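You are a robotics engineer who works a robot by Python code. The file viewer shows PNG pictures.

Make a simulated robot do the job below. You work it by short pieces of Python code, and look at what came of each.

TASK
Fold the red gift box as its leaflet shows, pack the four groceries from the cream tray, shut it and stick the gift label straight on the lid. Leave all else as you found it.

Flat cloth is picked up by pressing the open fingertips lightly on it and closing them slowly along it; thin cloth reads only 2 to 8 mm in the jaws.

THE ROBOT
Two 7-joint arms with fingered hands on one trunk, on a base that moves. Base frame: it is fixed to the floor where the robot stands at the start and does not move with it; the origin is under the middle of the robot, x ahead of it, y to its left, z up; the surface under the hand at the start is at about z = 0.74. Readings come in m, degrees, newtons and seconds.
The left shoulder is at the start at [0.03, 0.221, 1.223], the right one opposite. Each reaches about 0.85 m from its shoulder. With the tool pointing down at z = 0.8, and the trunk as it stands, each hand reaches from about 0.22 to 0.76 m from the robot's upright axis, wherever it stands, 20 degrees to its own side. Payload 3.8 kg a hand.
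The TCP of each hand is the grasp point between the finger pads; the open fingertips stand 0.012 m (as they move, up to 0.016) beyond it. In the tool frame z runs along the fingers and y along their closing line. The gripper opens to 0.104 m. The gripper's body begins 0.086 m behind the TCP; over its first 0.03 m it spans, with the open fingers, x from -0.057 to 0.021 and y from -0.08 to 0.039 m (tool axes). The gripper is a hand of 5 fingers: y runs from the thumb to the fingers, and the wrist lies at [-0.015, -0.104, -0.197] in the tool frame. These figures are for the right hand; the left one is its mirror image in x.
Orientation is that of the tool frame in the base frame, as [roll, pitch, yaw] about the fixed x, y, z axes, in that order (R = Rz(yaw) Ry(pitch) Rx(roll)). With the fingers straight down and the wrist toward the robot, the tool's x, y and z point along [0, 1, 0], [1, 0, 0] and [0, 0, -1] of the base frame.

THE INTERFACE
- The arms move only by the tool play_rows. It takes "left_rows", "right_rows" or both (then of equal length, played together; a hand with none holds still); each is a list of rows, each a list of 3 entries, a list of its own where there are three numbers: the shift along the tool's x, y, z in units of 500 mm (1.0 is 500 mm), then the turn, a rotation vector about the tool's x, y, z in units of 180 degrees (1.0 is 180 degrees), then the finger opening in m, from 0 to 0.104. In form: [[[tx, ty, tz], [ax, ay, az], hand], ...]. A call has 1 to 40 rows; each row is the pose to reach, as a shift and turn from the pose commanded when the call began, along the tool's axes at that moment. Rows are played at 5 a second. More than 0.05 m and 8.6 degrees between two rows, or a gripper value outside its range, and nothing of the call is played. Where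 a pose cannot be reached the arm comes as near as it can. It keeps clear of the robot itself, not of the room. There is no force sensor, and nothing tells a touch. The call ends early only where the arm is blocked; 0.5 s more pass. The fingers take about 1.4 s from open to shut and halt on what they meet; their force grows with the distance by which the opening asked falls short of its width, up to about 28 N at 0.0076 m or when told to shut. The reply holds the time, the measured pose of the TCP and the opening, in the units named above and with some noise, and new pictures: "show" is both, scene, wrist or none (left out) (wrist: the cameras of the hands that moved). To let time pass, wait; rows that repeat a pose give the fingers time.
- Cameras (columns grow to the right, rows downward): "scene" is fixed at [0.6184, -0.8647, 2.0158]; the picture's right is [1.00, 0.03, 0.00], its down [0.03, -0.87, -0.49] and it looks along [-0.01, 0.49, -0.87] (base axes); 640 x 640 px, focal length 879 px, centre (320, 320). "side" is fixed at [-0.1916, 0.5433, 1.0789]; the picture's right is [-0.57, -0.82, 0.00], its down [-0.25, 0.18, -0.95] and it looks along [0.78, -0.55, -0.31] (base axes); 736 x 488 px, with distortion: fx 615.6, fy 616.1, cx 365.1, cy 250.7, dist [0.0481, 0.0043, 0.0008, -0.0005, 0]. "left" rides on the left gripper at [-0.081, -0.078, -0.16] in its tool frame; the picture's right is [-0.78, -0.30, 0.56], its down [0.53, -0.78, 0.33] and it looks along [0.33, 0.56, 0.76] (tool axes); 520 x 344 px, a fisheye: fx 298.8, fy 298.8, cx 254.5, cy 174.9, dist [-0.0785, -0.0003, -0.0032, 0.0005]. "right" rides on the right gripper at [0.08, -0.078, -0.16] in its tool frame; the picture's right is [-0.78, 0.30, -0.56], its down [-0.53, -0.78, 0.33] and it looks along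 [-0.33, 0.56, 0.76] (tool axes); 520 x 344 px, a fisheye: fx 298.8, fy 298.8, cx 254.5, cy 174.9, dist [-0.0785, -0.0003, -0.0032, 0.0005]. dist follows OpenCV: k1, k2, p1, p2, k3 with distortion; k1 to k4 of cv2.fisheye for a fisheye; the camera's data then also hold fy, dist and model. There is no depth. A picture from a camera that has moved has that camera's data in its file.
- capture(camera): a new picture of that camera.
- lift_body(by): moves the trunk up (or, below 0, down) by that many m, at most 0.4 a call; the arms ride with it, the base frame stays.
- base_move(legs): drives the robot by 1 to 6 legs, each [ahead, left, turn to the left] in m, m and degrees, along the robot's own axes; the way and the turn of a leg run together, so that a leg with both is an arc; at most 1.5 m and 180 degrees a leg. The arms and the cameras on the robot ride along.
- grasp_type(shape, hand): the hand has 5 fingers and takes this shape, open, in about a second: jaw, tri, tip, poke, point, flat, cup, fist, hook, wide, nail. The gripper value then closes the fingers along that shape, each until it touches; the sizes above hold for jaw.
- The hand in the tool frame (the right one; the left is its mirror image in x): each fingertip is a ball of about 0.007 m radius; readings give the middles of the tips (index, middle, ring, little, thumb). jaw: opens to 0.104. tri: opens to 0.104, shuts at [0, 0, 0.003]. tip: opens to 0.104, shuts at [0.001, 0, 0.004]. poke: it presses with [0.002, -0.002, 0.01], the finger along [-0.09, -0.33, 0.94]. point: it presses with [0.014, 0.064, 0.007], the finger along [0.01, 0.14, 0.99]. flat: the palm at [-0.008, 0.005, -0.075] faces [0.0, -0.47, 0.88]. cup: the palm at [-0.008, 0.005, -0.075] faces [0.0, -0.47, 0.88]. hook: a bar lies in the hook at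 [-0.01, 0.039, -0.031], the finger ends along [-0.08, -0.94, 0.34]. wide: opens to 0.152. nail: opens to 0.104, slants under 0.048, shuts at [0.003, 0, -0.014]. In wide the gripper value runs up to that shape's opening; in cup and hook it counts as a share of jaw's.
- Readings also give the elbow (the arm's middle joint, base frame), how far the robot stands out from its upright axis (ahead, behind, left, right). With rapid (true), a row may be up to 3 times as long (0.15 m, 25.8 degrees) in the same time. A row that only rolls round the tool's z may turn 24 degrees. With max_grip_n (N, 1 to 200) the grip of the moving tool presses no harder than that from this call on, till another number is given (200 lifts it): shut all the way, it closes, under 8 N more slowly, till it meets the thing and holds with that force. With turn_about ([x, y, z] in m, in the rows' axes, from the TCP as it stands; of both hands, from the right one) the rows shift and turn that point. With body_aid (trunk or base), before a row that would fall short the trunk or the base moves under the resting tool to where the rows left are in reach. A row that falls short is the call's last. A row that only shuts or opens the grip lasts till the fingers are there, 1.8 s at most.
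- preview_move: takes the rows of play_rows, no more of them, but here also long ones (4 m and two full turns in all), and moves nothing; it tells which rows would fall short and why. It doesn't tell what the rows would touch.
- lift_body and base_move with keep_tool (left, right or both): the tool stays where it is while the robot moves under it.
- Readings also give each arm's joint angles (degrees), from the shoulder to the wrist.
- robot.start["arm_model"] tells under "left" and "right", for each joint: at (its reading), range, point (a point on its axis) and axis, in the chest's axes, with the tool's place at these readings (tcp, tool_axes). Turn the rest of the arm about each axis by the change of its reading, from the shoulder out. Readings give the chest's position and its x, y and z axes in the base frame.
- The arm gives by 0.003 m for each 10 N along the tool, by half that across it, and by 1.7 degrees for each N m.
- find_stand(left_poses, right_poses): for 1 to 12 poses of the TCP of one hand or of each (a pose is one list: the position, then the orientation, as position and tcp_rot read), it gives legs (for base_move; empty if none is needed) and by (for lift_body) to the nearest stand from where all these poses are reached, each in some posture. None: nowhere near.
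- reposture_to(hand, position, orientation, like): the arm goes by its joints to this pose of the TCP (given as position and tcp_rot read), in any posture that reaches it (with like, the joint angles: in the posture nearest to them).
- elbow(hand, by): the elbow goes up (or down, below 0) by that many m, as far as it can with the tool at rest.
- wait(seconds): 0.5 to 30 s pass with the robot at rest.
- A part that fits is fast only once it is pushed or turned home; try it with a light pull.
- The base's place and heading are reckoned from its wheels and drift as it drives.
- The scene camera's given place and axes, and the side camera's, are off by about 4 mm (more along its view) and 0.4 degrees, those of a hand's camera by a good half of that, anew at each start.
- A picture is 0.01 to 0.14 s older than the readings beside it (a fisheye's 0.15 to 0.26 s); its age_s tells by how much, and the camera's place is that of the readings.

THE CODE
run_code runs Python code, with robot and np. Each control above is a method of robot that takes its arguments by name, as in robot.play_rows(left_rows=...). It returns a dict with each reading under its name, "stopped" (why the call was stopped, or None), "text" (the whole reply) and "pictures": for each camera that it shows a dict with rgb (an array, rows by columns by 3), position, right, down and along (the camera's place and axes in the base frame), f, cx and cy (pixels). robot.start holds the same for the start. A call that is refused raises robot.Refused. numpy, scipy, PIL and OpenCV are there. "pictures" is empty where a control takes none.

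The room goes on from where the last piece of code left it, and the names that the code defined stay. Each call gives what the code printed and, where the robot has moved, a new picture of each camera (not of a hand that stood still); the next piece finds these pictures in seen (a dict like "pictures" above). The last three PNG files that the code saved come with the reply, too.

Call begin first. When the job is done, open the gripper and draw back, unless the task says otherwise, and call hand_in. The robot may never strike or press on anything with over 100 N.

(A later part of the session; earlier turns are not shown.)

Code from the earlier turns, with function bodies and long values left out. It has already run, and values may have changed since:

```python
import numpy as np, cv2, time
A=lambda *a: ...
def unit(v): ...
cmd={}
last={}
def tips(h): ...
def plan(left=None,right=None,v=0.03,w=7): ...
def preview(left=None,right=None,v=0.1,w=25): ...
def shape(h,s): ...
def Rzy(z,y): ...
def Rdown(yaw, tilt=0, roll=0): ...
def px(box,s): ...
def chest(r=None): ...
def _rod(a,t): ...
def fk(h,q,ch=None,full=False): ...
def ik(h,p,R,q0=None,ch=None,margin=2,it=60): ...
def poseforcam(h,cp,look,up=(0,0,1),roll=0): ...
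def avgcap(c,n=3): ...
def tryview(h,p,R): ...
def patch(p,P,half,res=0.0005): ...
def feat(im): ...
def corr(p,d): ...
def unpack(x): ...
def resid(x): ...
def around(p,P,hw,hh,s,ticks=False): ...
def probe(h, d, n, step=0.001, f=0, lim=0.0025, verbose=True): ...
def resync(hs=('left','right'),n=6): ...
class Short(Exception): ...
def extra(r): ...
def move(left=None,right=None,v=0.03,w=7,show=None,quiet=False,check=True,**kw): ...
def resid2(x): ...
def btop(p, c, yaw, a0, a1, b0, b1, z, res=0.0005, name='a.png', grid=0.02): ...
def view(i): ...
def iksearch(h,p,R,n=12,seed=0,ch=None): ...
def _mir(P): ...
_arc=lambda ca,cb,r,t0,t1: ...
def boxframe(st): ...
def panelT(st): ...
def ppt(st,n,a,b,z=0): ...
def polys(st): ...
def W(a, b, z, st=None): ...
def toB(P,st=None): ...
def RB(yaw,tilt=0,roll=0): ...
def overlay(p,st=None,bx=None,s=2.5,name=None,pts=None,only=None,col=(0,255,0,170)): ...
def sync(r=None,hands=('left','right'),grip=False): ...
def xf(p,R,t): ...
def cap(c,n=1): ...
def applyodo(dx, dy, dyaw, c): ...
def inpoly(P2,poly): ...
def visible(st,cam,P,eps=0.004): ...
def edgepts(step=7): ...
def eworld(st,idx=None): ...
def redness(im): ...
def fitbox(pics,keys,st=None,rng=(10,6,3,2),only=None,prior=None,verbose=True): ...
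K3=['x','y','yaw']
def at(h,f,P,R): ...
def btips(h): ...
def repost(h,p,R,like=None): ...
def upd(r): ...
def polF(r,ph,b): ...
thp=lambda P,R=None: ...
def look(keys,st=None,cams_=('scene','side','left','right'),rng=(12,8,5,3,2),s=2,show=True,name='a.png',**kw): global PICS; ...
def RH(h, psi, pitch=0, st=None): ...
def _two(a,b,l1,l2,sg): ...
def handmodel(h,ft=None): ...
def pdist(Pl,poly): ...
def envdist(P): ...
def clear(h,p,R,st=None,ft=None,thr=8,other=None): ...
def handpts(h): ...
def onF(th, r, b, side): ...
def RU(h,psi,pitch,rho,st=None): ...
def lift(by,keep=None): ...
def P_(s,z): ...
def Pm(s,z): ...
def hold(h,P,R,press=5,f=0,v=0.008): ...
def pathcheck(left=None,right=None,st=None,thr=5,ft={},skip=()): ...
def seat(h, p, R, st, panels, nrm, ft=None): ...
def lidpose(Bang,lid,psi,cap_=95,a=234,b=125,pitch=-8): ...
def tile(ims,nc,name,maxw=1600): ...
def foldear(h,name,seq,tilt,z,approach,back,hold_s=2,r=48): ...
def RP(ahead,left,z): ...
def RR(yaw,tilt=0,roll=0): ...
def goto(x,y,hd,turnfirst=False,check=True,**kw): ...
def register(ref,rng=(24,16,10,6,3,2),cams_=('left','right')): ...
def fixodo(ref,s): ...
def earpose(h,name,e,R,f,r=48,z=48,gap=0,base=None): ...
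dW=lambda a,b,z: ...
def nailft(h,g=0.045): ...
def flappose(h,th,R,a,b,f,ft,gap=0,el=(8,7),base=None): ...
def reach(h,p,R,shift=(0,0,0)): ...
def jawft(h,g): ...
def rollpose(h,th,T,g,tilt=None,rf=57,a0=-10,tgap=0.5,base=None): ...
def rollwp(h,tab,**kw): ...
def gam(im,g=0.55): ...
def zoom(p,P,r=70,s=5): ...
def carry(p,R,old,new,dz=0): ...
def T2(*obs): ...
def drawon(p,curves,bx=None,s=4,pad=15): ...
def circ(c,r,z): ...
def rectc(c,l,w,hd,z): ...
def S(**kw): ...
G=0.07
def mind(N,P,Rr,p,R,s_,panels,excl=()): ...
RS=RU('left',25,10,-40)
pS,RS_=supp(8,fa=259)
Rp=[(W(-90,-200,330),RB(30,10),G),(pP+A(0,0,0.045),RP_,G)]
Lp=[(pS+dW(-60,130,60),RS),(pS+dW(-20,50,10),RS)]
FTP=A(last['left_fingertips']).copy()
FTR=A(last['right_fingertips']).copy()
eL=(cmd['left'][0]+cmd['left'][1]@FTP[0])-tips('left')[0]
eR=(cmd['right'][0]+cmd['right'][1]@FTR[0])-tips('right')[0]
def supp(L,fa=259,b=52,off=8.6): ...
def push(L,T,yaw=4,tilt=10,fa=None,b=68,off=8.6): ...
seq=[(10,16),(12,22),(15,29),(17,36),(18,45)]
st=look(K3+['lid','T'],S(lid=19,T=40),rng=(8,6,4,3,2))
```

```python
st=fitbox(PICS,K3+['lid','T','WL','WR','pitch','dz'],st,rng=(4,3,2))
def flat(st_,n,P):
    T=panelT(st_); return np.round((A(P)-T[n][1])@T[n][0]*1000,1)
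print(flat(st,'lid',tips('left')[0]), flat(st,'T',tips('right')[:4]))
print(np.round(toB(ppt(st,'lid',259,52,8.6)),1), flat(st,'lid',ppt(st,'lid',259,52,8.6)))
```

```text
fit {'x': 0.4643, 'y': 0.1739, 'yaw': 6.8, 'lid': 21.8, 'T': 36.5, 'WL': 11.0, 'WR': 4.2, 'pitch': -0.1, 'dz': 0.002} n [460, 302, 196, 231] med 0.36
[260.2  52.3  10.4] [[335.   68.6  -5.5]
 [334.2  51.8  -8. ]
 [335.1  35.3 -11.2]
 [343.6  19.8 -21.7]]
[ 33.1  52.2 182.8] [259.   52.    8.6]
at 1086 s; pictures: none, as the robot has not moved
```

```python
box=dict(st); box['dz']=0; box['pitch']=0
L0,T0,fa0=box['lid'],box['T'],335
p0L=cmd['left'][0].copy(); p0R=cmd['right'][0].copy()
def dsupp(L): return (p0L+ppt(S(lid=L),'lid',260,52,8.6)-ppt(S(lid=L0),'lid',260,52,8.6),)
def dpush(L,T): return (p0R+ppt(S(lid=L,T=T),'T',fa0-0.09*(L+T-L0-T0),68,-8.6)-ppt(S(lid=L0,T=T0),'T',fa0,68,-8.6),)
seq=[(23,44),(23,52),(23,60),(22,70)]
move(left=[dsupp(L) for L,T in seq],right=[dpush(L,T) for L,T in seq],v=0.003)
upd(robot.wait(seconds=0.5))
st=look(K3+['lid','T'],S(lid=22,T=69),rng=(8,6,4,3,2))
st=fitbox(PICS,K3+['lid','T','WL','WR','pitch','dz'],st,rng=(4,3,2))
print(flat(st,'lid',tips('left')[0]), flat(st,'T',tips('right')[:4]))
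```

```text
L p [0.438  0.2167 0.8743] rpy [105.   49.2  40.9] g 0.0961 err mm [-2.6  1.7 -2. ] deg [-0.3  0.   0.1] J [-2, 4, -7, 84, 135, -40, -80]
R p [0.3829 0.2262 0.9486] rpy [169.6   0.   98.6] g 0.0708 err mm [-0.3  1.4  1.6] deg [ 0.1 -0.4  0.3] J [71, 21, -88, 114, 21, -91, 86]
fit {'x': 0.4672, 'y': 0.1735, 'yaw': 6.3, 'lid': 22.2, 'T': 68.5} n [446, 291, 208, 235] med 0.49
fit {'x': 0.4666, 'y': 0.1742, 'yaw': 6.4, 'lid': 23.0, 'T': 68.6, 'WL': 10.9, 'WR': 3.8, 'pitch': -0.1, 'dz': 0.0017} n [448, 296, 211, 232] med 0.39
[263.2  53.8  12.3] [[335.   68.2  -9. ]
 [334.2  52.2  -9.2]
 [333.   34.8 -13.4]
 [334.1  19.3 -26.9]]
at 1090 s; pictures: scene, right, side, a.png
```

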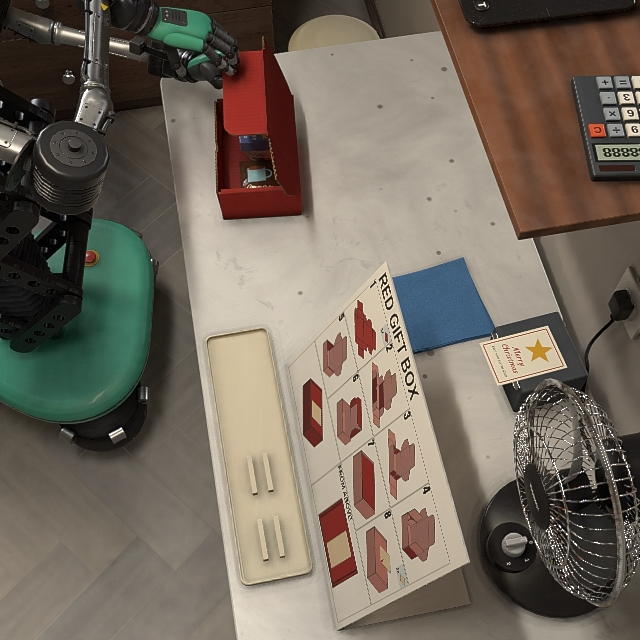

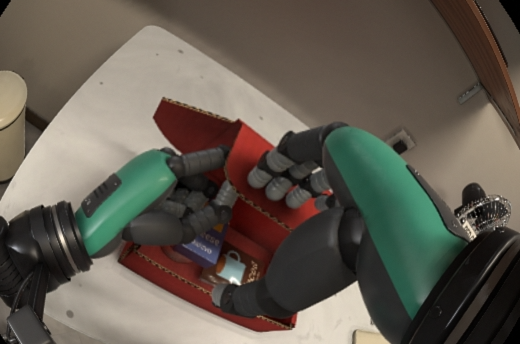

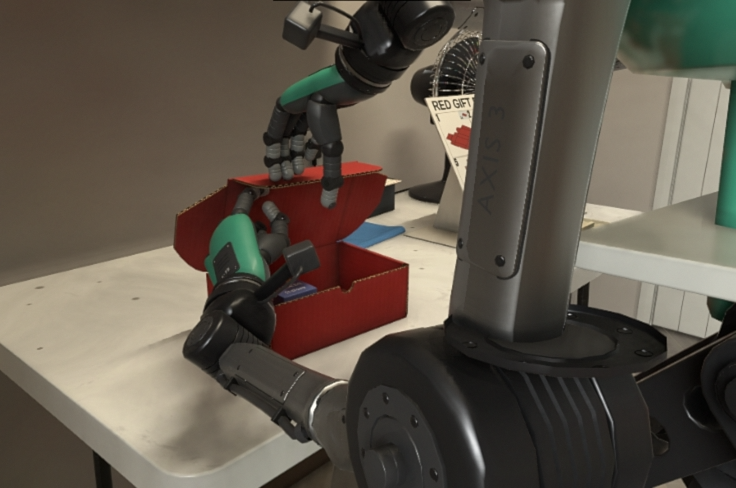

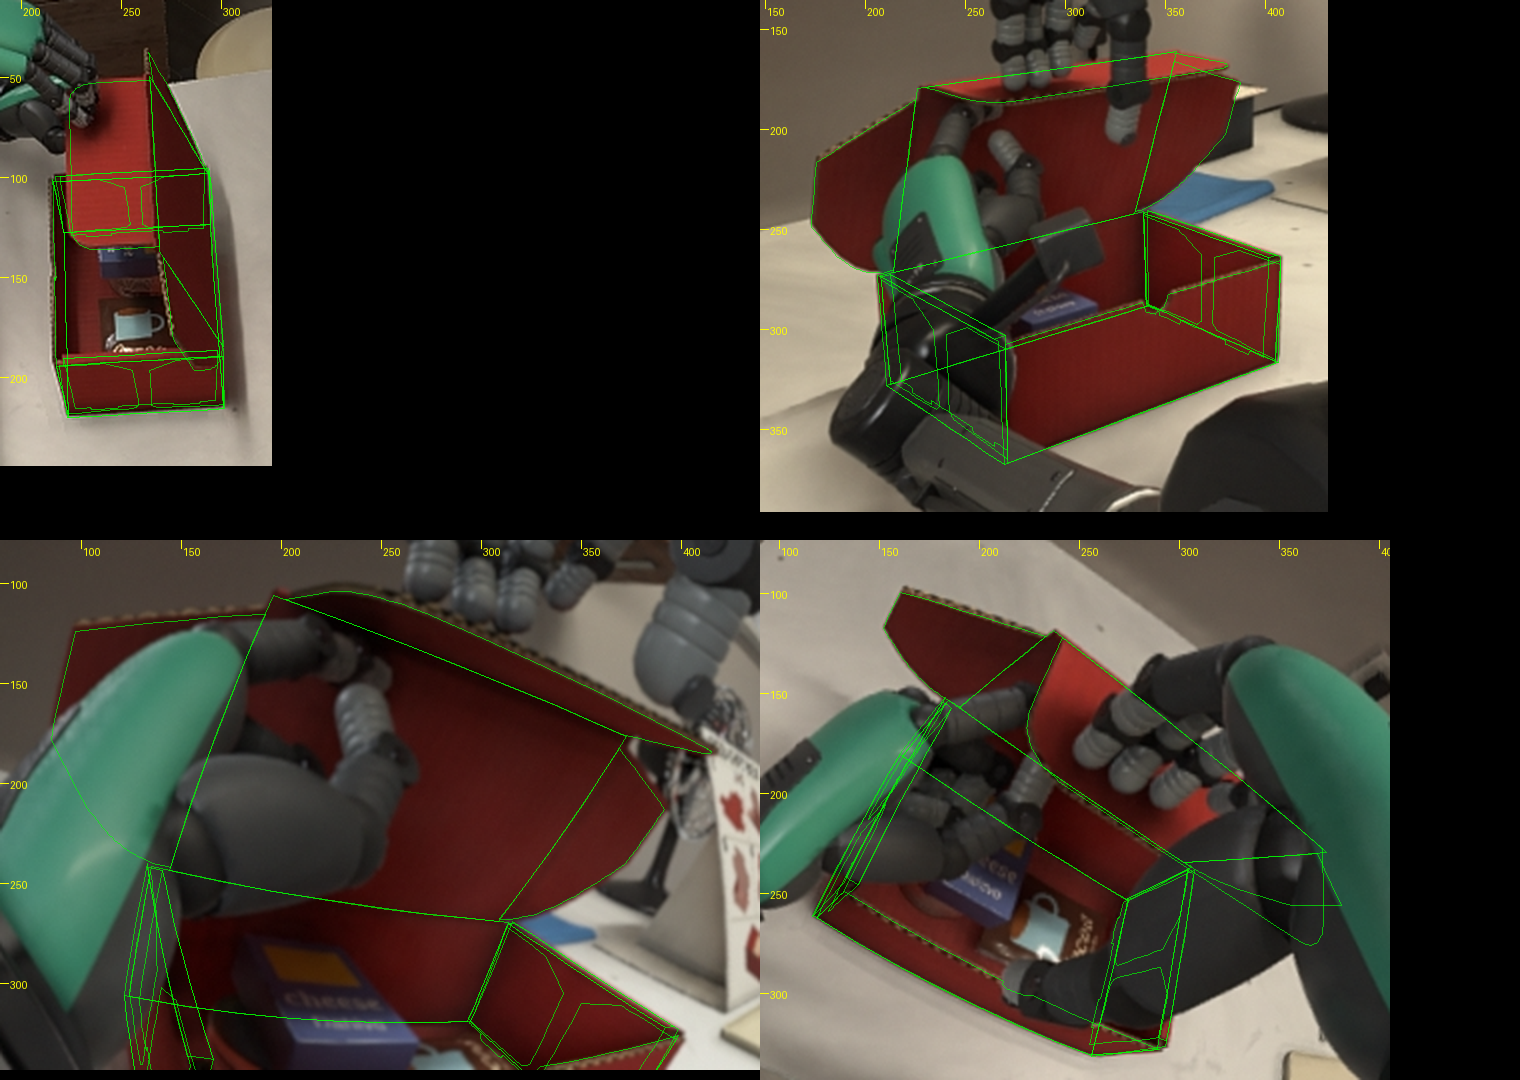

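```python
box.update({k:st[k] for k in K3+['lid','T','WL','WR']})
L0,T0,fa0=22.6,68.5,335
p0L=cmd['left'][0].copy(); p0R=cmd['right'][0].copy()
def dsupp(L,fa): return (p0L+ppt(S(lid=L),'lid',fa,52,8.6)-ppt(S(lid=L0),'lid',262,52,8.6),)
seq=[(22,75,259),(21,82,256),(20,90,253),(19,99,252)]
pathcheck(left=[dsupp(L,fa) for L,T,fa in seq][-1:],st=S(lid=19,T=102),ft={'left':FTP},thr=10)
move(left=[dsupp(L,fa) for L,T,fa in seq],right=[dpush(L,T) for L,T,fa in seq],v=0.003)
upd(robot.wait(seconds=0.5))
st=look(K3+['lid','T'],S(lid=19,T=99),rng=(8,6,4,3,2))
st=fitbox(PICS,K3+['lid','T','WL','WR','pitch','dz'],st,rng=(4,3,2))
print(flat(st,'lid',tips('left')[0]), flat(st,'T',tips('right')[:4]))
```

```text
check left {'lid': (2, 'indextip+2,index2+4', '2/2'), 'T': (-7, 'index1-7,index2-4,thtip-2', '1/2')}
L p [0.4478 0.2175 0.87  ] rpy [104.7  49.   40.7] g 0.0 err mm [-2.6  1.4  0.2] deg [-0.3 -0.3  0.2] J [0, 3, -7, 80, 135, -41, -81]
R p [0.3938 0.2292 0.9262] rpy [169.7   0.   98.6] g 0.0714 err mm [-1.6  3.1  1.7] deg [ 0.  -0.3  0.3] J [70, 20, -89, 111, 19, -87, 86]
fit {'x': 0.4662, 'y': 0.1738, 'yaw': 6.7, 'lid': 18.3, 'T': 96.4} n [470, 282, 157, 240] med 0.49
fit {'x': 0.4657, 'y': 0.1741, 'yaw': 6.8, 'lid': 18.7, 'T': 97.6, 'WL': 10.9, 'WR': 3.7, 'pitch': 0.1, 'dz': 0.0019} n [468, 286, 167, 229] med 0.38
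[253.8  52.9  11.3] [[333.1  69.8  -7.6]
 [332.4  53.8  -7.5]
 [329.7  36.4 -10.9]
 [325.2  20.8 -23.6]]
at 1093 s; pictures: scene, right, left, side, a.png
```

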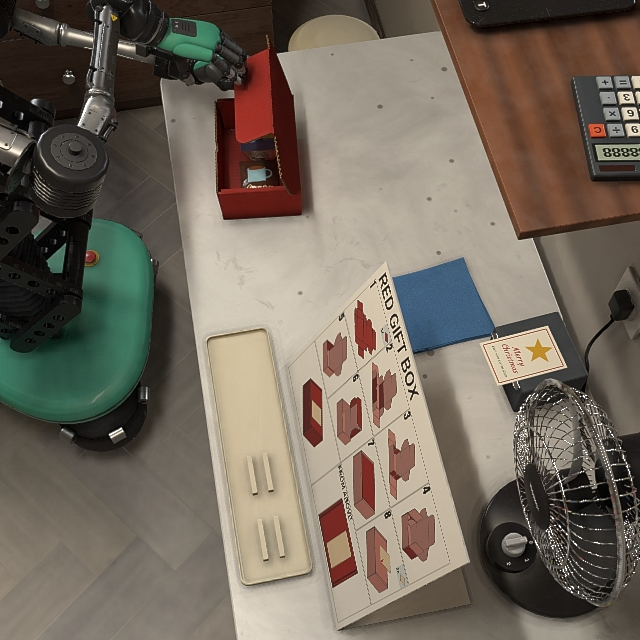

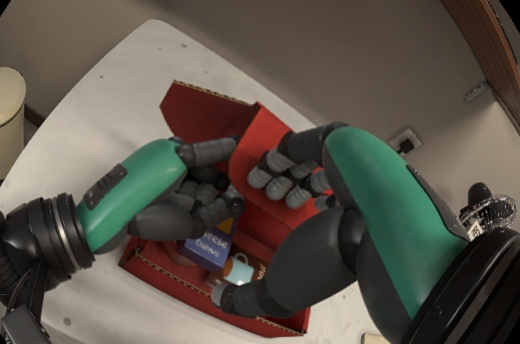

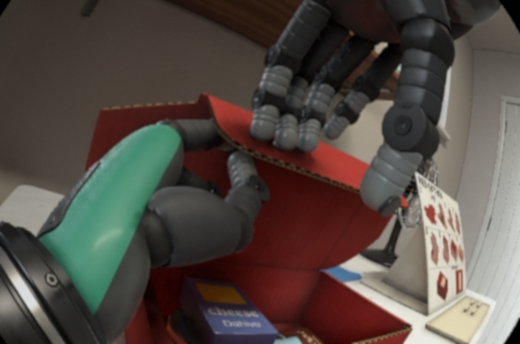

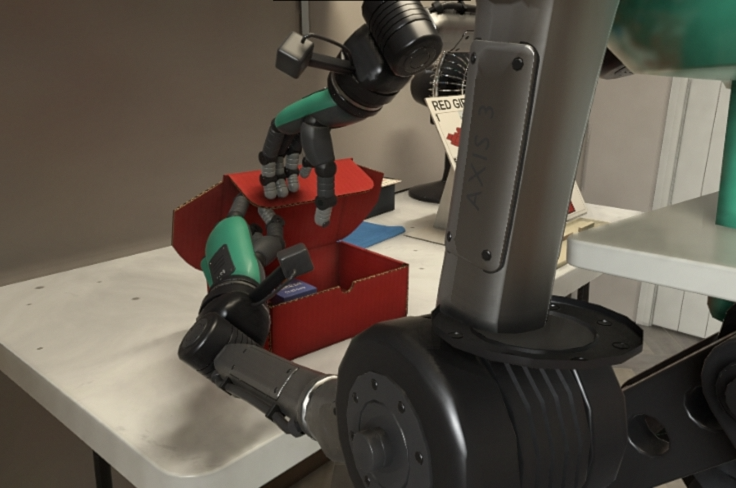

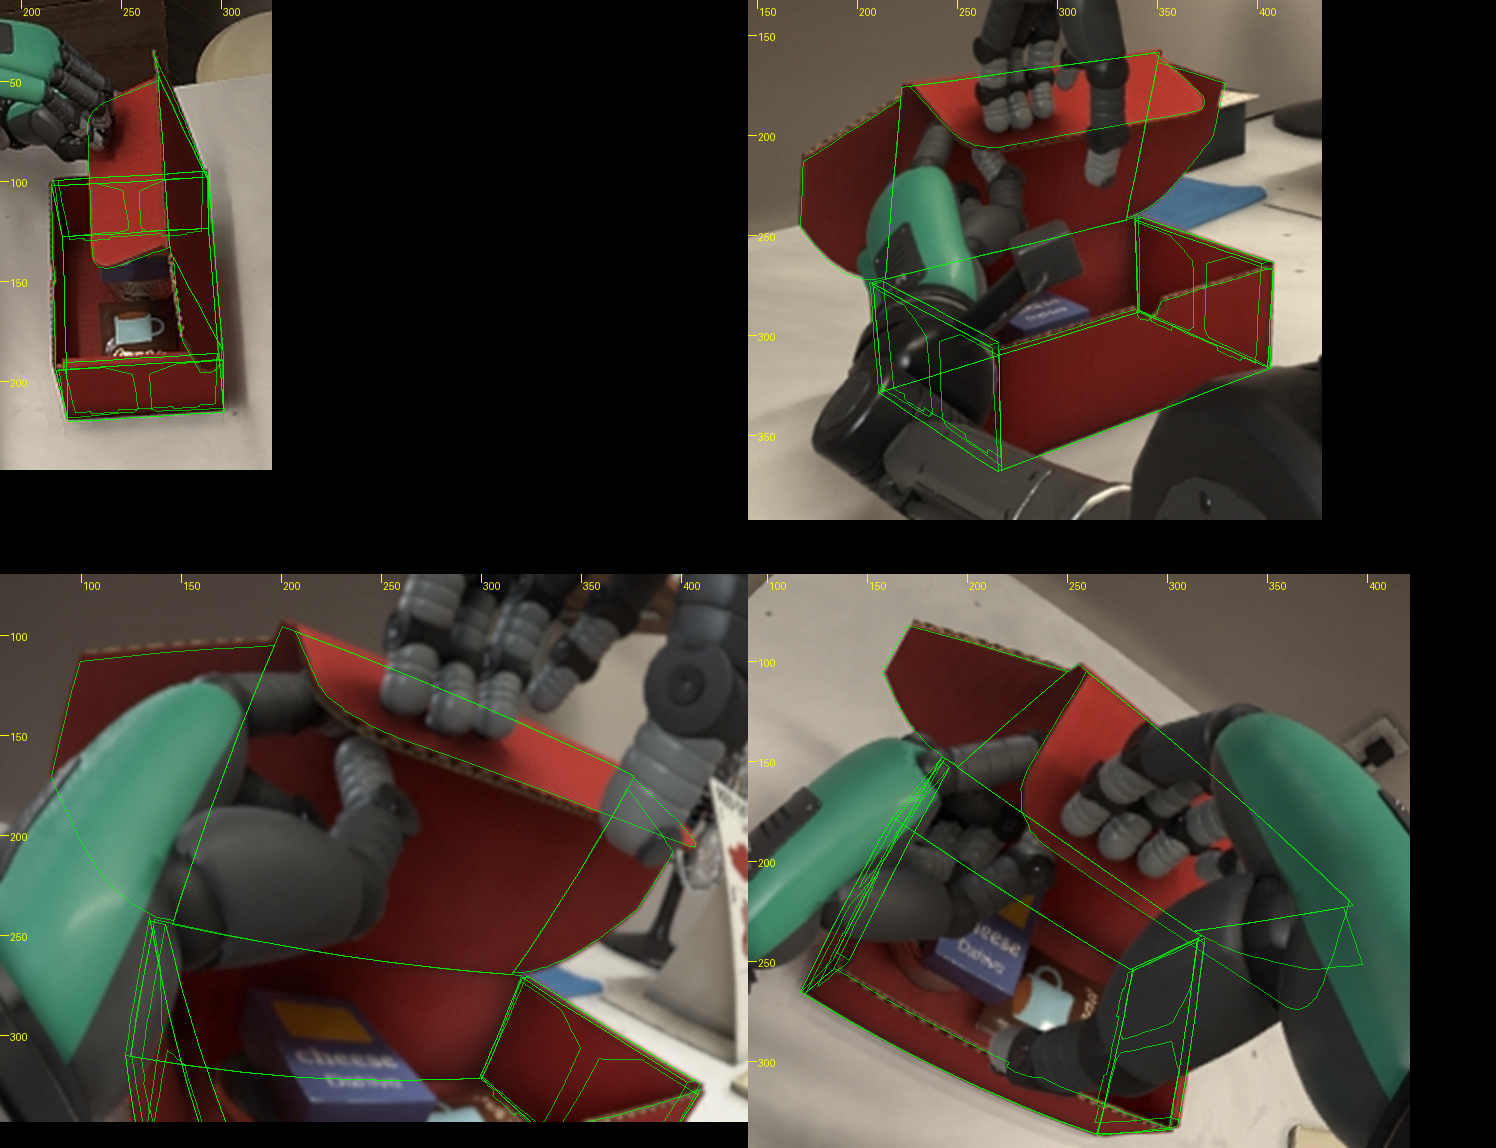

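```python
seq=[(15,92),(10,85),(6,77),(2,68),(0,60)]
move(right=[dpush(L,T) for L,T in seq]+[(dpush(0,60)[0]+dW(-10,0,25),)],v=0.005)
move(left=[(cmd['left'][0]+dW(-20,50,0),),(cmd['left'][0]+dW(-50,130,60),)],right=[(cmd['right'][0]+dW(-20,-20,30),),(W(-90,-150,300),RB(35,10))],v=0.025)
upd(robot.wait(seconds=0.7))
st=look(K3+['lid','T'],S(lid=0,T=66),rng=(12,8,6,4,3,2))
st=fitbox(PICS,K3+['lid','T','WL','WR'],st,rng=(4,3,2))
```

```text
R p [0.4354 0.2329 1.0108] rpy [170.    0.   98.5] g 0.0713 err mm [0.5 2.4 0.1] deg [-0.   0.   0.2] J [77, 19, -80, 107, 29, -89, 78]
L p [0.385  0.3409 0.9294] rpy [105.   49.2  40.8] g 0.096 err mm [-1.3  1.1 -0.4] deg [-0.3  0.   0. ] J [-14, 19, 4, 100, 140, -42, -67]
R p [0.393  0.0168 1.0398] rpy [170.    0.4 131.3] g 0.0713 err mm [-0.7  1.7 -0.7] deg [-0.3 -0.3 -0. ] J [73, 76, -69, 132, 69, -49, 24]
fit {'x': 0.4667, 'y': 0.1732, 'yaw': 6.6, 'lid': 11.0, 'T': 38.8} n [415, 422, 227, 486] med 0.31
fit {'x': 0.4667, 'y': 0.1732, 'yaw': 6.6, 'lid': 11.1, 'T': 38.7, 'WL': 9.5, 'WR': 3.0} n [418, 421, 228, 486] med 0.30
at 1102 s; pictures: scene, right, left, side, a.png
```

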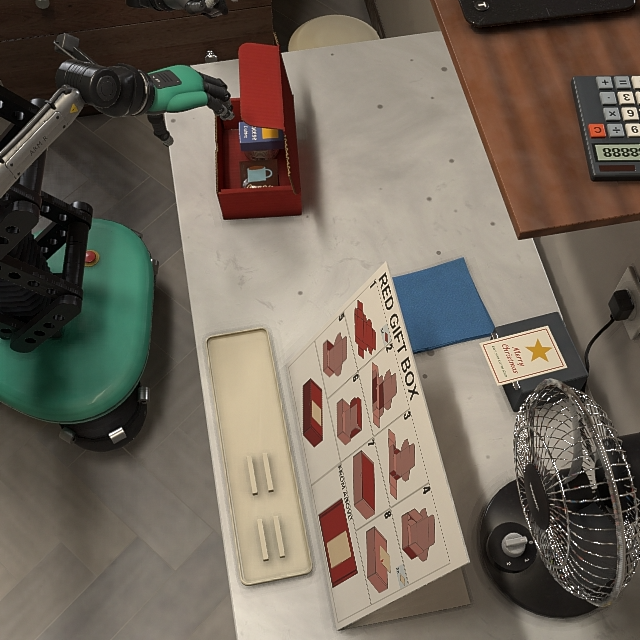

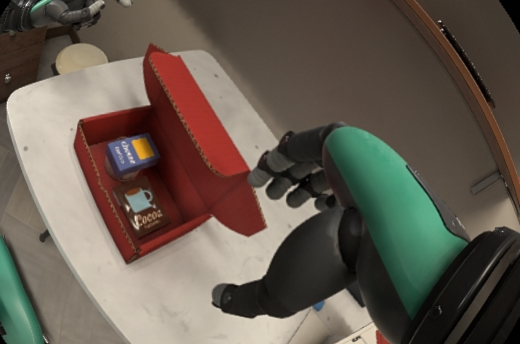

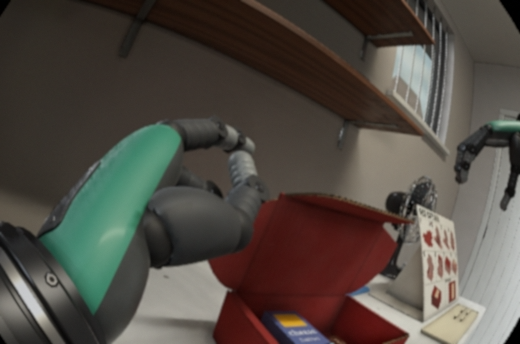

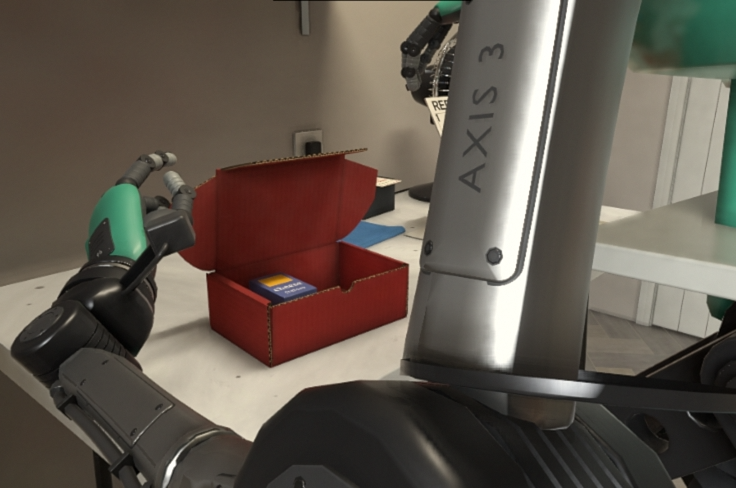

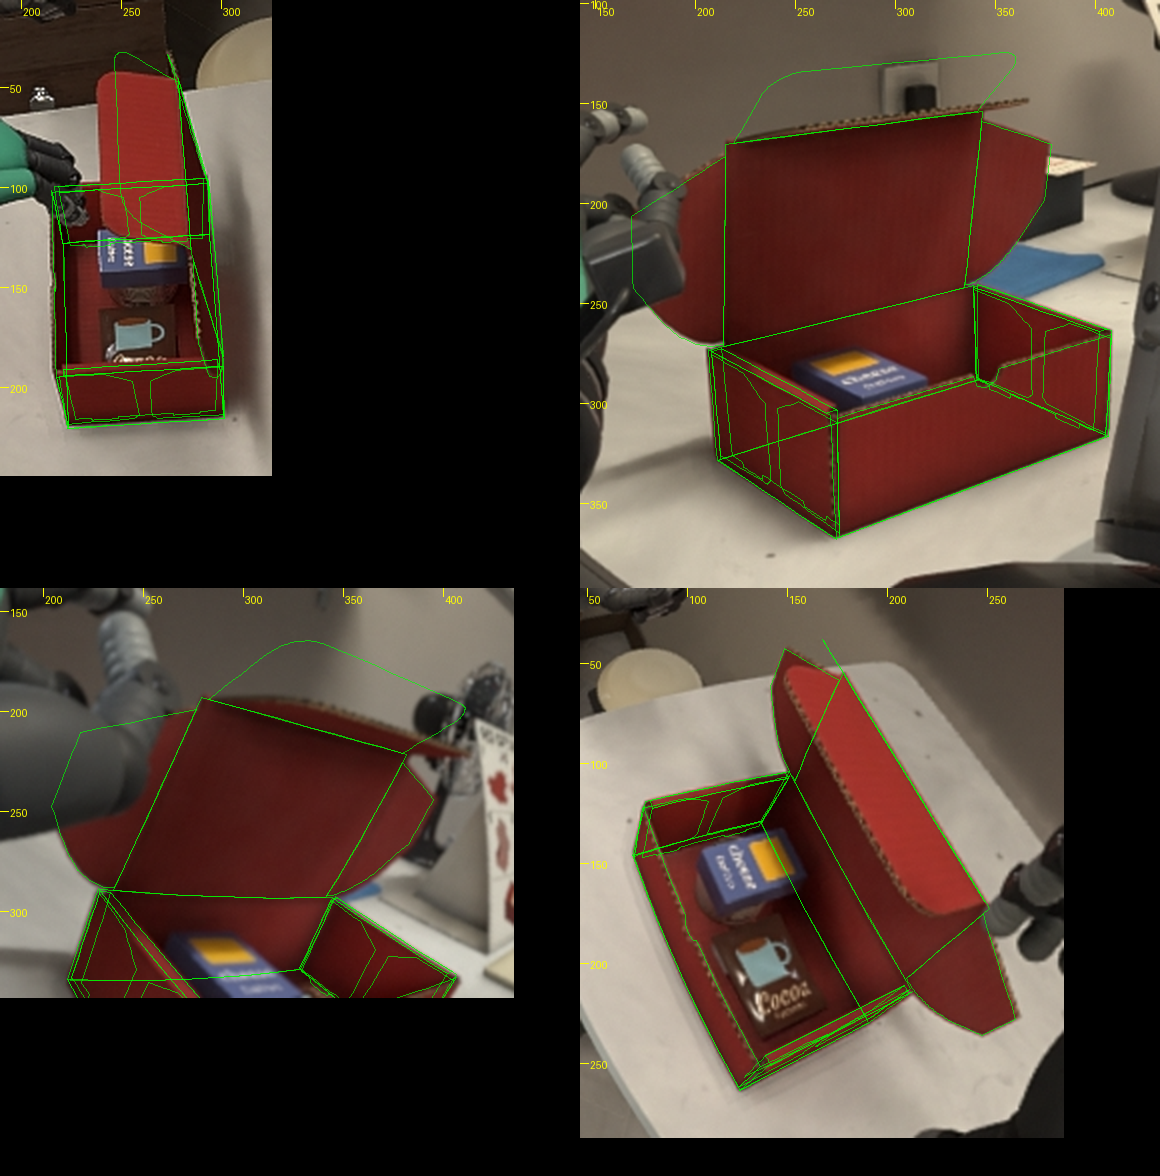

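```python
st['T']=67
st=fitbox(PICS,K3+['lid','T','WL','WR'],st,rng=(6,4,3,2))
box=dict(st)
tile([overlay(p,st,s=2) for p in PICS],2,'a.png')
for h in cmd: print(h,last[h+'_joint angles'])
```

```text
fit {'x': 0.4666, 'y': 0.1733, 'yaw': 6.6, 'lid': 11.0, 'T': 67.4, 'WL': 9.6, 'WR': 2.9} n [438, 445, 256, 493] med 0.31
left [-13.6, 19.0, 3.7, 99.7, 139.9, -41.9, -66.8]
right [72.6, 76.2, -69.3, 132.3, 68.9, -49.2, 23.7]
at 1102 s; pictures: a.png
```

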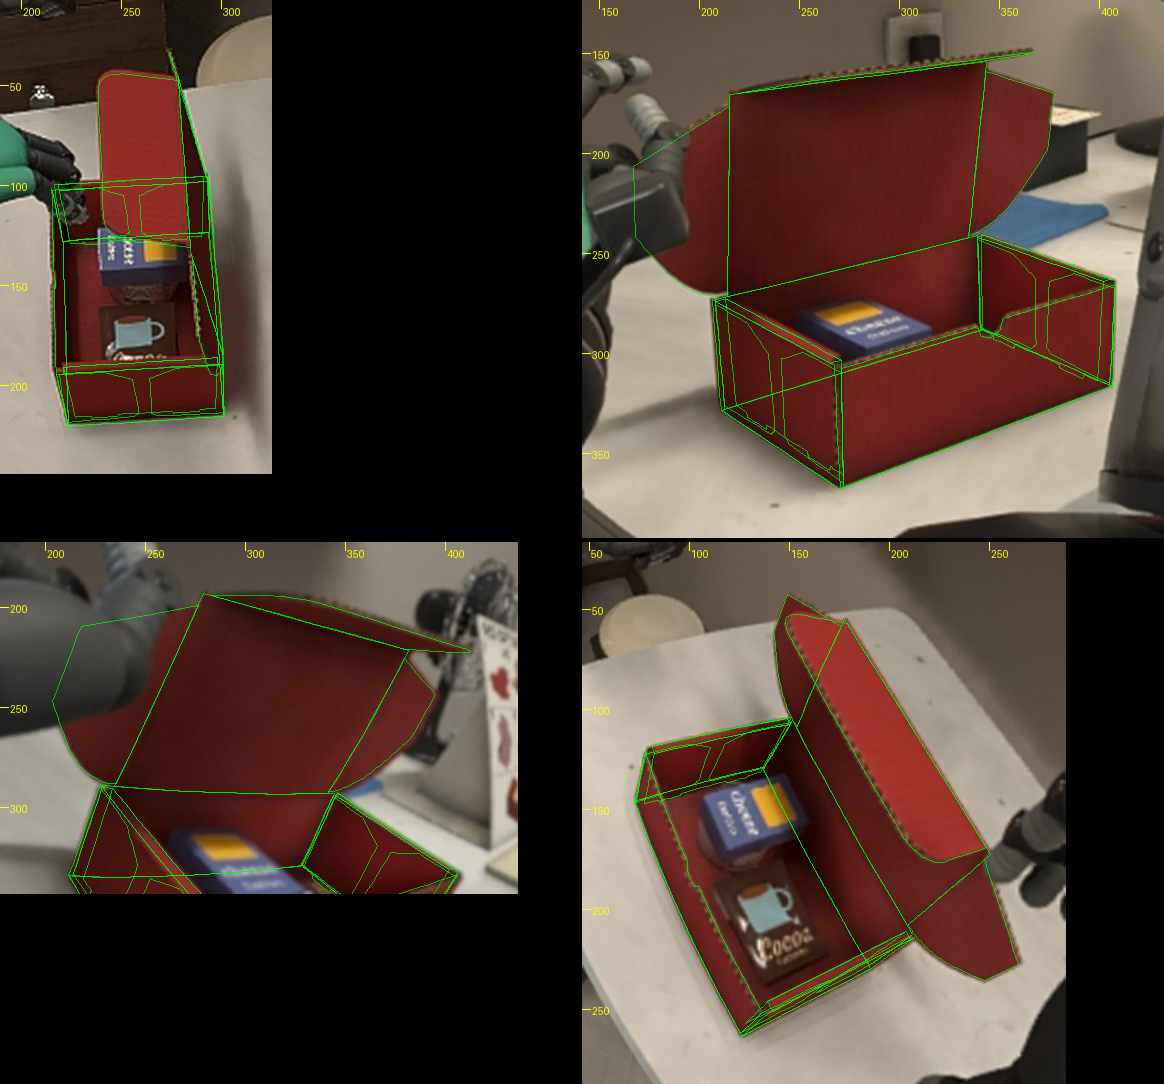

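```python
NL,PL,RL=handmodel('left',FTP); NL=np.array(NL)
def wingpose(h,w,R,L=1,fa=228,r=50,ft=None,off=8.6):
    n='WL' if h=='left' else 'WR'; sg=1 if h=='left' else -1
    s_=S(**{'lid':L,n:w}); ft=FTP if ft is None else ft
    return ppt(s_,n,fa,sg*(97.5+r),-off)-R@ft[0],R
res=[]
for psi in (-30,-15,0,15,30):
  for pitch in (0,20,35,50):
    for rho in (-20,0,20):
        R=RU('left',psi,pitch,rho); ms=[]
        for w in (10,30,50,80,108):
            s_=S(lid=1,T=88,WL=w); p,_=wingpose('left',w,R)
            o=mind(NL,PL,RL,p,R,s_,['F','lid','T','WL','ML','SL'],excl=('indextip',))
            k=min(o,key=lambda k:o[k][0]); ms.append((float(o[k][0]),k,str(o[k][1])))
        res.append((min(m[0] for m in ms),psi,pitch,rho,ms))
res.sort(key=lambda r:-r[0])
for m,psi,pitch,rho,ms in res[:20]:
    R=RU('left',psi,pitch,rho)
    print(psi,pitch,rho,ms,reach('left',*wingpose('left',10,R)),reach('left',*wingpose('left',108,R)))
```

```text
-30 0 20 [(10.4, 'WL', 'index2'), (13.5, 'WL', 'index2'), (14.9, 'WL', 'index2'), (13.4, 'WL', 'index2'), (8.5, 'WL', 'index2')] ([48, 32, -43, 38, 133, -82, -2], 0.0001) ([35, 40, -44, 66, 135, -66, 5], 0.0)
-30 0 0 [(10.6, 'WL', 'index2'), (13.7, 'WL', 'index2'), (14.9, 'WL', 'index2'), (13.2, 'WL', 'index2'), (8.2, 'WL', 'index2')] ([48, 24, -34, 23, 134, -91, -26], 0.0133) ([33, 29, -35, 51, 138, -76, -21], 0.0001)
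-30 0 -20 [(10.7, 'WL', 'index2'), (13.7, 'WL', 'index2'), (14.9, 'WL', 'index2'), (13.2, 'WL', 'index2'), (8.1, 'WL', 'index2')] ([51, 17, -28, 10, 135, -100, -48], 0.0525) ([50, 12, -31, 5, 136, -100, -53], 0.0093)
-30 20 0 [(10.1, 'WL', 'index2'), (13.0, 'WL', 'index2'), (14.2, 'WL', 'index2'), (12.6, 'WL', 'index2'), (7.7, 'WL', 'index2')] ([46, 33, -38, 42, 126, -78, -26], 0.0) ([33, 39, -39, 69, 127, -63, -18], 0.0)
-30 20 -20 [(10.1, 'WL', 'index2'), (12.9, 'WL', 'index2'), (14.0, 'WL', 'index2'), (12.3, 'WL', 'index2'), (7.5, 'WL', 'index2')] ([52, 22, -32, 19, 125, -93, -52], 0.026) ([38, 26, -33, 45, 129, -80, -46], 0.0)
-15 0 -20 [(7.5, 'WL', 'index2'), (11.6, 'WL', 'index2'), (14.2, 'WL', 'index2'), (14.6, 'WL', 'index2'), (11.2, 'WL', 'index2')] ([50, 15, -24, 4, 138, -93, -55], 0.0075) ([23, 21, -23, 52, 142, -72, -47], 0.0)
-30 20 20 [(7.4, 'WL', 'thtip'), (11.8, 'WL', 'thtip'), (14.3, 'WL', 'index2'), (12.9, 'WL', 'index2'), (8.1, 'WL', 'index2')] ([46, 43, -47, 62, 123, -67, 4], 0.0) ([40, 49, -51, 82, 122, -53, 12], 0.0)
-15 0 0 [(7.4, 'WL', 'index2'), (11.5, 'WL', 'index2'), (14.1, 'WL', 'index2'), (14.6, 'WL', 'index2'), (11.3, 'WL', 'index2')] ([30, 32, -29, 53, 141, -66, -22], 0.0) ([18, 34, -29, 73, 141, -54, -21], 0.0)
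-15 0 20 [(7.1, 'WL', 'index2'), (11.3, 'WL', 'index2'), (14.0, 'WL', 'index2'), (14.6, 'WL', 'index2'), (11.4, 'WL', 'index2')] ([32, 44, -40, 68, 139, -55, 5], 0.0) ([24, 48, -43, 85, 140, -42, 6], 0.0)
-15 20 -20 [(7.1, 'WL', 'index2'), (10.9, 'WL', 'index2'), (13.3, 'WL', 'index2'), (13.6, 'WL', 'index2'), (10.4, 'WL', 'index2')] ([34, 30, -27, 47, 132, -71, -46], 0.0001) ([21, 33, -27, 70, 132, -57, -41], 0.0001)
-15 20 0 [(7.1, 'WL', 'index2'), (11.0, 'WL', 'index2'), (13.5, 'WL', 'index2'), (13.9, 'WL', 'index2'), (10.7, 'WL', 'index2')] ([30, 43, -35, 70, 130, -52, -17], 0.0) ([22, 47, -38, 87, 129, -39, -13], 0.0)
-30 35 0 [(9.0, 'WL', 'index2'), (11.5, 'WL', 'index2'), (12.5, 'WL', 'index2'), (10.9, 'WL', 'index2'), (6.6, 'WL', 'index2')] ([44, 41, -41, 60, 118, -67, -21], 0.0) ([35, 46, -44, 81, 116, -54, -12], 0.0001)
-15 20 20 [(6.3, 'WL', 'thtip'), (8.3, 'WL', 'thtip'), (13.2, 'WL', 'thtip'), (14.1, 'WL', 'index2'), (11.0, 'WL', 'index2')] ([40, 55, -53, 82, 126, -41, 15], 0.0) ([45, 60, -67, 98, 125, -26, 22], 0.0)
-15 35 -20 [(6.3, 'WL', 'index2'), (9.6, 'WL', 'index2'), (11.6, 'WL', 'index2'), (11.7, 'WL', 'index2'), (8.8, 'WL', 'index2')] ([33, 38, -31, 63, 123, -60, -40], 0.0001) ([23, 42, -33, 82, 122, -47, -34], 0.0)
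-15 35 0 [(6.3, 'WL', 'index2'), (9.7, 'WL', 'index2'), (11.9, 'WL', 'index2'), (12.1, 'WL', 'index2'), (9.2, 'WL', 'index2')] ([34, 51, -43, 81, 119, -43, -8], 0.0001) ([34, 57, -53, 97, 115, -28, 2], 0.0)
-30 35 -20 [(8.8, 'WL', 'index2'), (11.2, 'WL', 'index2'), (12.1, 'WL', 'index2'), (10.5, 'WL', 'index2'), (6.2, 'WL', 'index2')] ([55, 25, -36, 23, 119, -86, -56], 0.0001) ([37, 34, -35, 61, 121, -70, -42], 0.0)
-15 50 -20 [(5.1, 'WL', 'index2'), (7.6, 'WL', 'index2'), (9.0, 'WL', 'index2'), (9.0, 'WL', 'index2'), (6.5, 'WL', 'index2')] ([35, 46, -38, 75, 112, -51, -31], 0.0) ([30, 51, -43, 92, 107, -39, -20], 0.0)
-15 35 20 [(5.2, 'WL', 'thtip'), (5.0, 'WL', 'thtip'), (8.7, 'WL', 'thtip'), (12.5, 'WL', 'index2'), (9.7, 'WL', 'index2')] ([63, 62, -81, 92, 115, -30, 29], 0.0) ([105, 54, -137, 106, 162, -5, 2], 0.0001)
-30 50 0 [(6.3, 'WL', 'thtip'), (8.9, 'WL', 'thtip'), (9.8, 'WL', 'index2'), (8.4, 'WL', 'index2'), (4.8, 'WL', 'index2')] ([44, 47, -45, 74, 107, -58, -15], 0.0) ([41, 52, -50, 91, 102, -47, -2], 0.0)
-15 50 0 [(4.7, 'WL', 'index2'), (6.6, 'WL', 'thtip'), (9.5, 'WL', 'index2'), (9.5, 'WL', 'index2'), (7.0, 'WL', 'index2')] ([45, 58, -57, 91, 102, -36, 8], 0.0) ([87, 61, -115, 105, 101, -10, 28], 0.0001)
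at 1102 s; pictures: none, as the robot has not moved
```

```python
RW=RU('left',-15,25,0)
FTR=A(last['right_fingertips']).copy()
RH=RB(6,8)
def toppress(h,L,press,R,ft,b=0,fa=291.5,T=67.4):
    s_=S(lid=L,T=T); u=unit(ppt(s_,'lid',278,0,0)-ppt(s_,'lid',144,0,0))
    return ppt(s_,'T',fa,b,-8.6)-R@ft[0]-u*press/1000,R
p0,_=toppress('right',11,0,RH,FTR,b=10)
Rp=[(p0+dW(-20,-60,60),RB(15,8),0.08),(p0+dW(0,0,15),RH,0.08)]
pathcheck(right=Rp,ft={'right':jawft('right',0.08)},thr=10)
move(right=Rp)
FTR=A(last['right_fingertips']).copy()
eR=(cmd['right'][0]+cmd['right'][1]@FTR[0])-tips('right')[0]; print(eR)
print(flat(box,'T',tips('right')))
move(right=[(toppress('right',11,-4,RH,FTR,b=10)[0]+eR,)],v=0.006)
print(flat(box,'T',tips('right')))
move(right=[(toppress('right',L,pr,RH,FTR,b=10)[0]+eR,) for L,pr in [(11,3),(10.5,7),(6,8),(1,8)]],v=0.003)
upd(robot.wait(seconds=0.5))
st=look(K3+['lid','T'],S(lid=1,T=80),rng=(8,6,4,3,2))
print(flat(st,'T',tips('right')))
```

```text
check right {}
R p [0.4634 0.1751 0.9726] rpy [172.1   0.2 102.5] g 0.0785 err mm [ 0.4  2.2 -1.2] deg [-0.2  0.1 -0.1] J [73, 30, -80, 108, 31, -78, 70]
[-0.0004 -0.0022  0.0013]
[[288.6  13.  -24.9]
 [287.4  -3.9 -24.8]
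 [287.2 -20.  -28.3]
 [290.  -35.8 -42.7]
 [376.9  -3.3   8.1]]
R p [0.4565 0.1699 0.9627] rpy [172.1   0.1 102.6] g 0.0785 err mm [0.2 0.9 0.2] deg [-0.1  0.1  0. ] J [72, 32, -80, 110, 29, -78, 71]
[[293.7   8.7 -13.6]
 [292.4  -8.2 -13.4]
 [292.2 -24.3 -17. ]
 [295.  -40.1 -31.3]
 [382.   -7.7  19.4]]
R p [0.4826 0.1748 0.9592] rpy [171.1   0.2 102.5] g 0.0792 err mm [0.3 2.8 5. ] deg [ 0.  -0.9 -0.1] J [72, 29, -80, 104, 29, -74, 69]
fit {'x': 0.4668, 'y': 0.1748, 'yaw': 6.2, 'lid': 0.8, 'T': 77.1} n [436, 447, 269, 277] med 0.43
[[290.6   9.6  -9. ]
 [290.8  -7.6  -8.5]
 [289.  -23.4 -12.3]
 [292.  -39.3 -26.6]
 [377.9  -7.5  26.3]]
at 1109 s; pictures: scene, right, side, a.png
```

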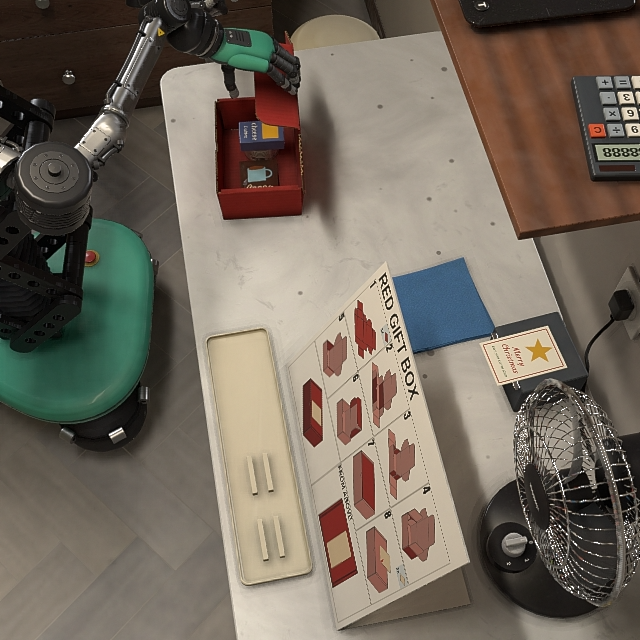

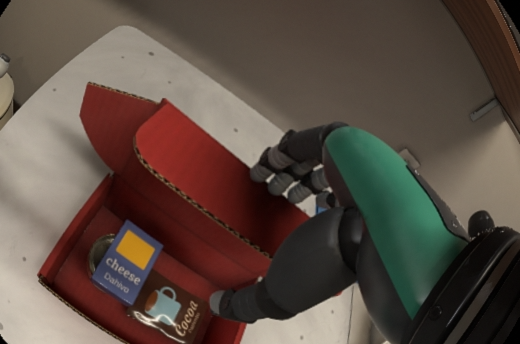

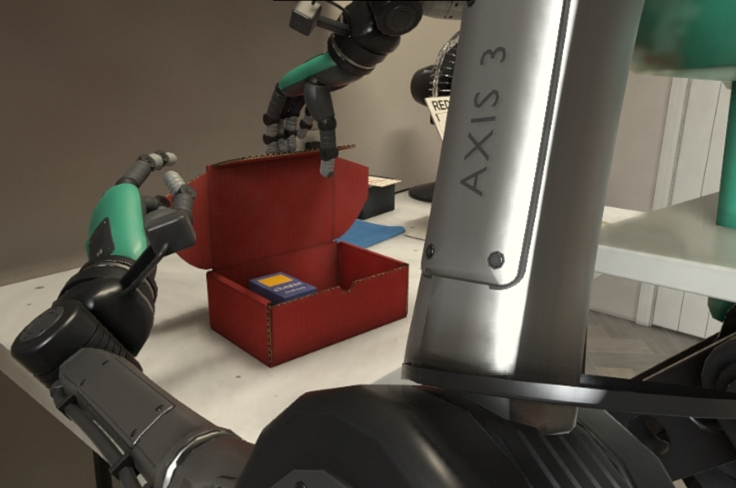

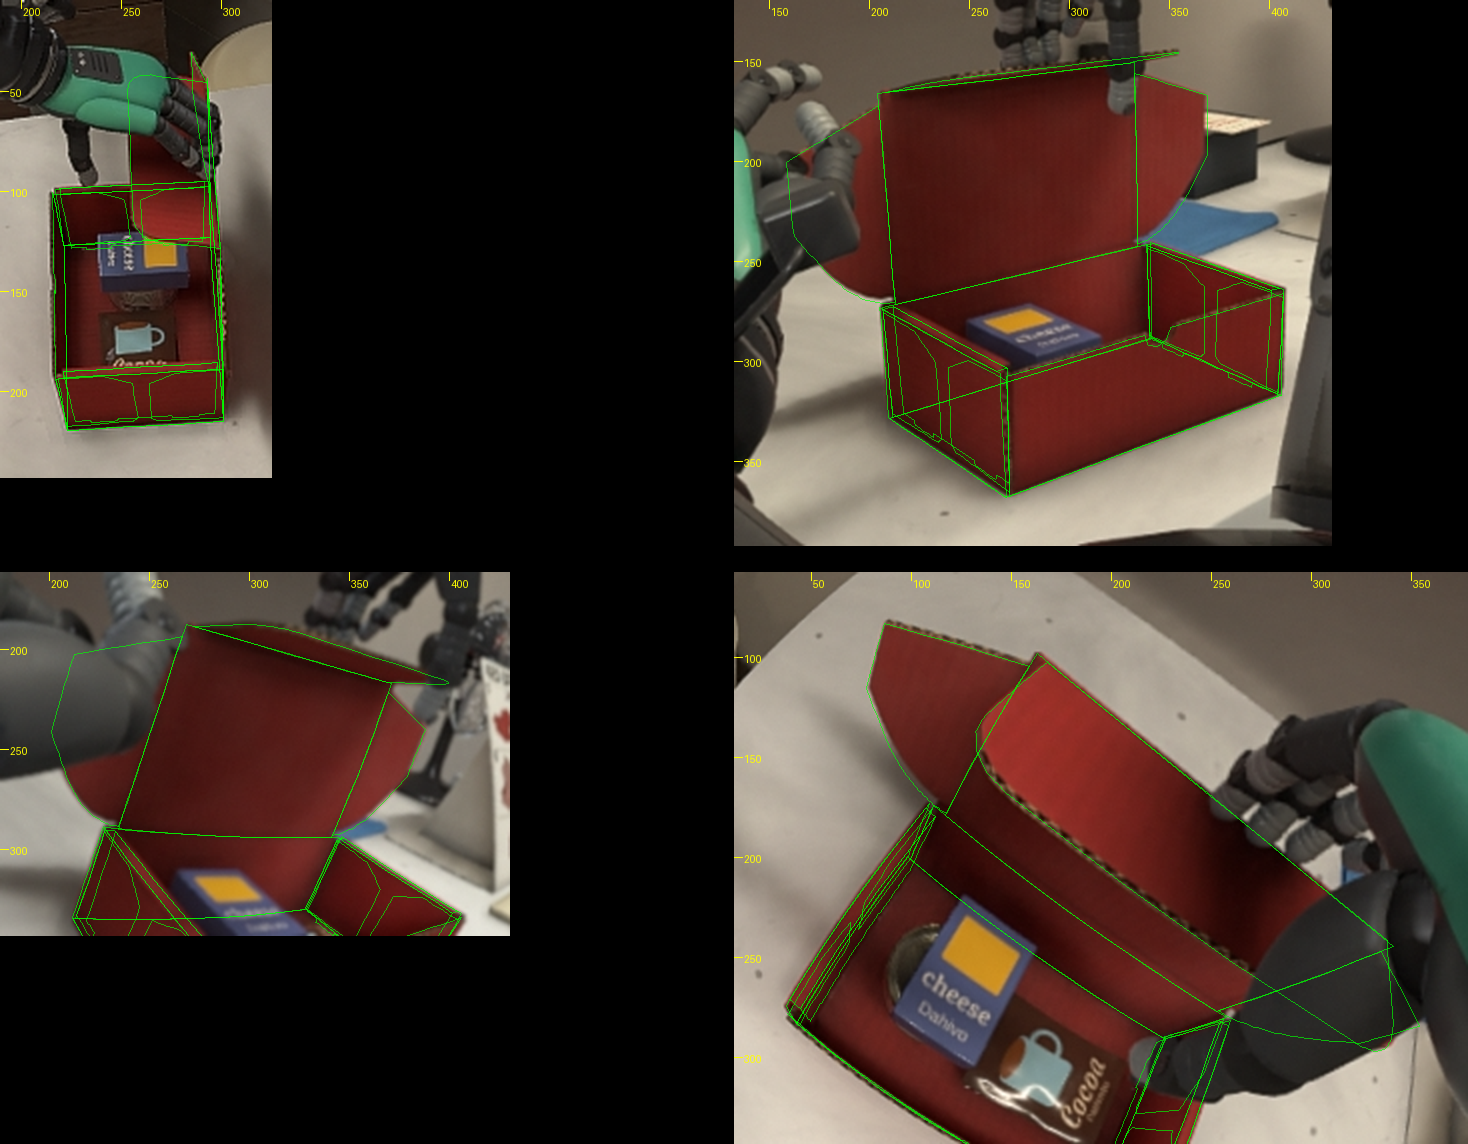

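```python
box.update({k:st[k] for k in K3+['lid','T']})
def wp(h,w,R,ft,e=0,off=8.6,L=1,fa=228):
    p,_=wingpose(h,w,R,L,fa,54-0.08*w,ft,off); return (p+e,R)
p0,_=wp('left',9.6,RW,FTP,off=16)
Lp=[(p0+dW(-10,70,10),RW),(p0+dW(0,30,0),RW)]
pathcheck(left=Lp+[(p0,RW)],ft={'left':FTP},thr=12)
move(left=Lp)
move(left=[(p0,RW)],v=0.01)
FTP=A(last['left_fingertips']).copy()
eL=(cmd['left'][0]+cmd['left'][1]@FTP[0])-tips('left')[0]; print(eL,flat(box,'WL',tips('left')[0]))
move(left=[wp('left',w,RW,FTP,eL) for w in (9,18,27,36,45,55)],v=0.003)
upd(robot.wait(seconds=0.5))
st=look(K3+['lid','T','WL'],S(WL=53),rng=(8,6,4,3,2))
print(flat(st,'WL',tips('left')[0]),flat(st,'T',tips('right')[:2]))
```

```text
check left {'WL': (7, 'indextip+7,thtip+11', '24/24')}
L p [0.4642 0.3807 0.8861] rpy [-179.5   65.4   82. ] g 0.096 err mm [-0.5  1.7 -1.6] deg [-0.4  0.3 -0. ] J [30, 44, -31, 68, 125, -56, -16]
L p [0.4658 0.3497 0.8859] rpy [-179.9   65.3   81.8] g 0.096 err mm [-2.1  0.6 -1.8] deg [-0.3  0.1  0.1] J [30, 44, -34, 71, 124, -52, -14]
[ 0.0021 -0.0008  0.0018] [225.3 151.5 -15.4]
L p [0.4269 0.3276 0.8901] rpy [-179.6   65.2   82.2] g 0.096 err mm [-1.3  3.3 -0.4] deg [-0.2  0.2  0.3] J [22, 49, -33, 85, 124, -44, -10]
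fit {'x': 0.4573, 'y': 0.1668, 'yaw': 10.8, 'lid': 8.2, 'T': 52.2, 'WL': 18.2} n [445, 460, 412, 265] med 0.65
[230.5 136.2  -9.4] [[265.8   9.3 -13.9]
 [265.   -8.3 -14.2]]
at 1117 s; pictures: scene, right, left, side, a.png
```

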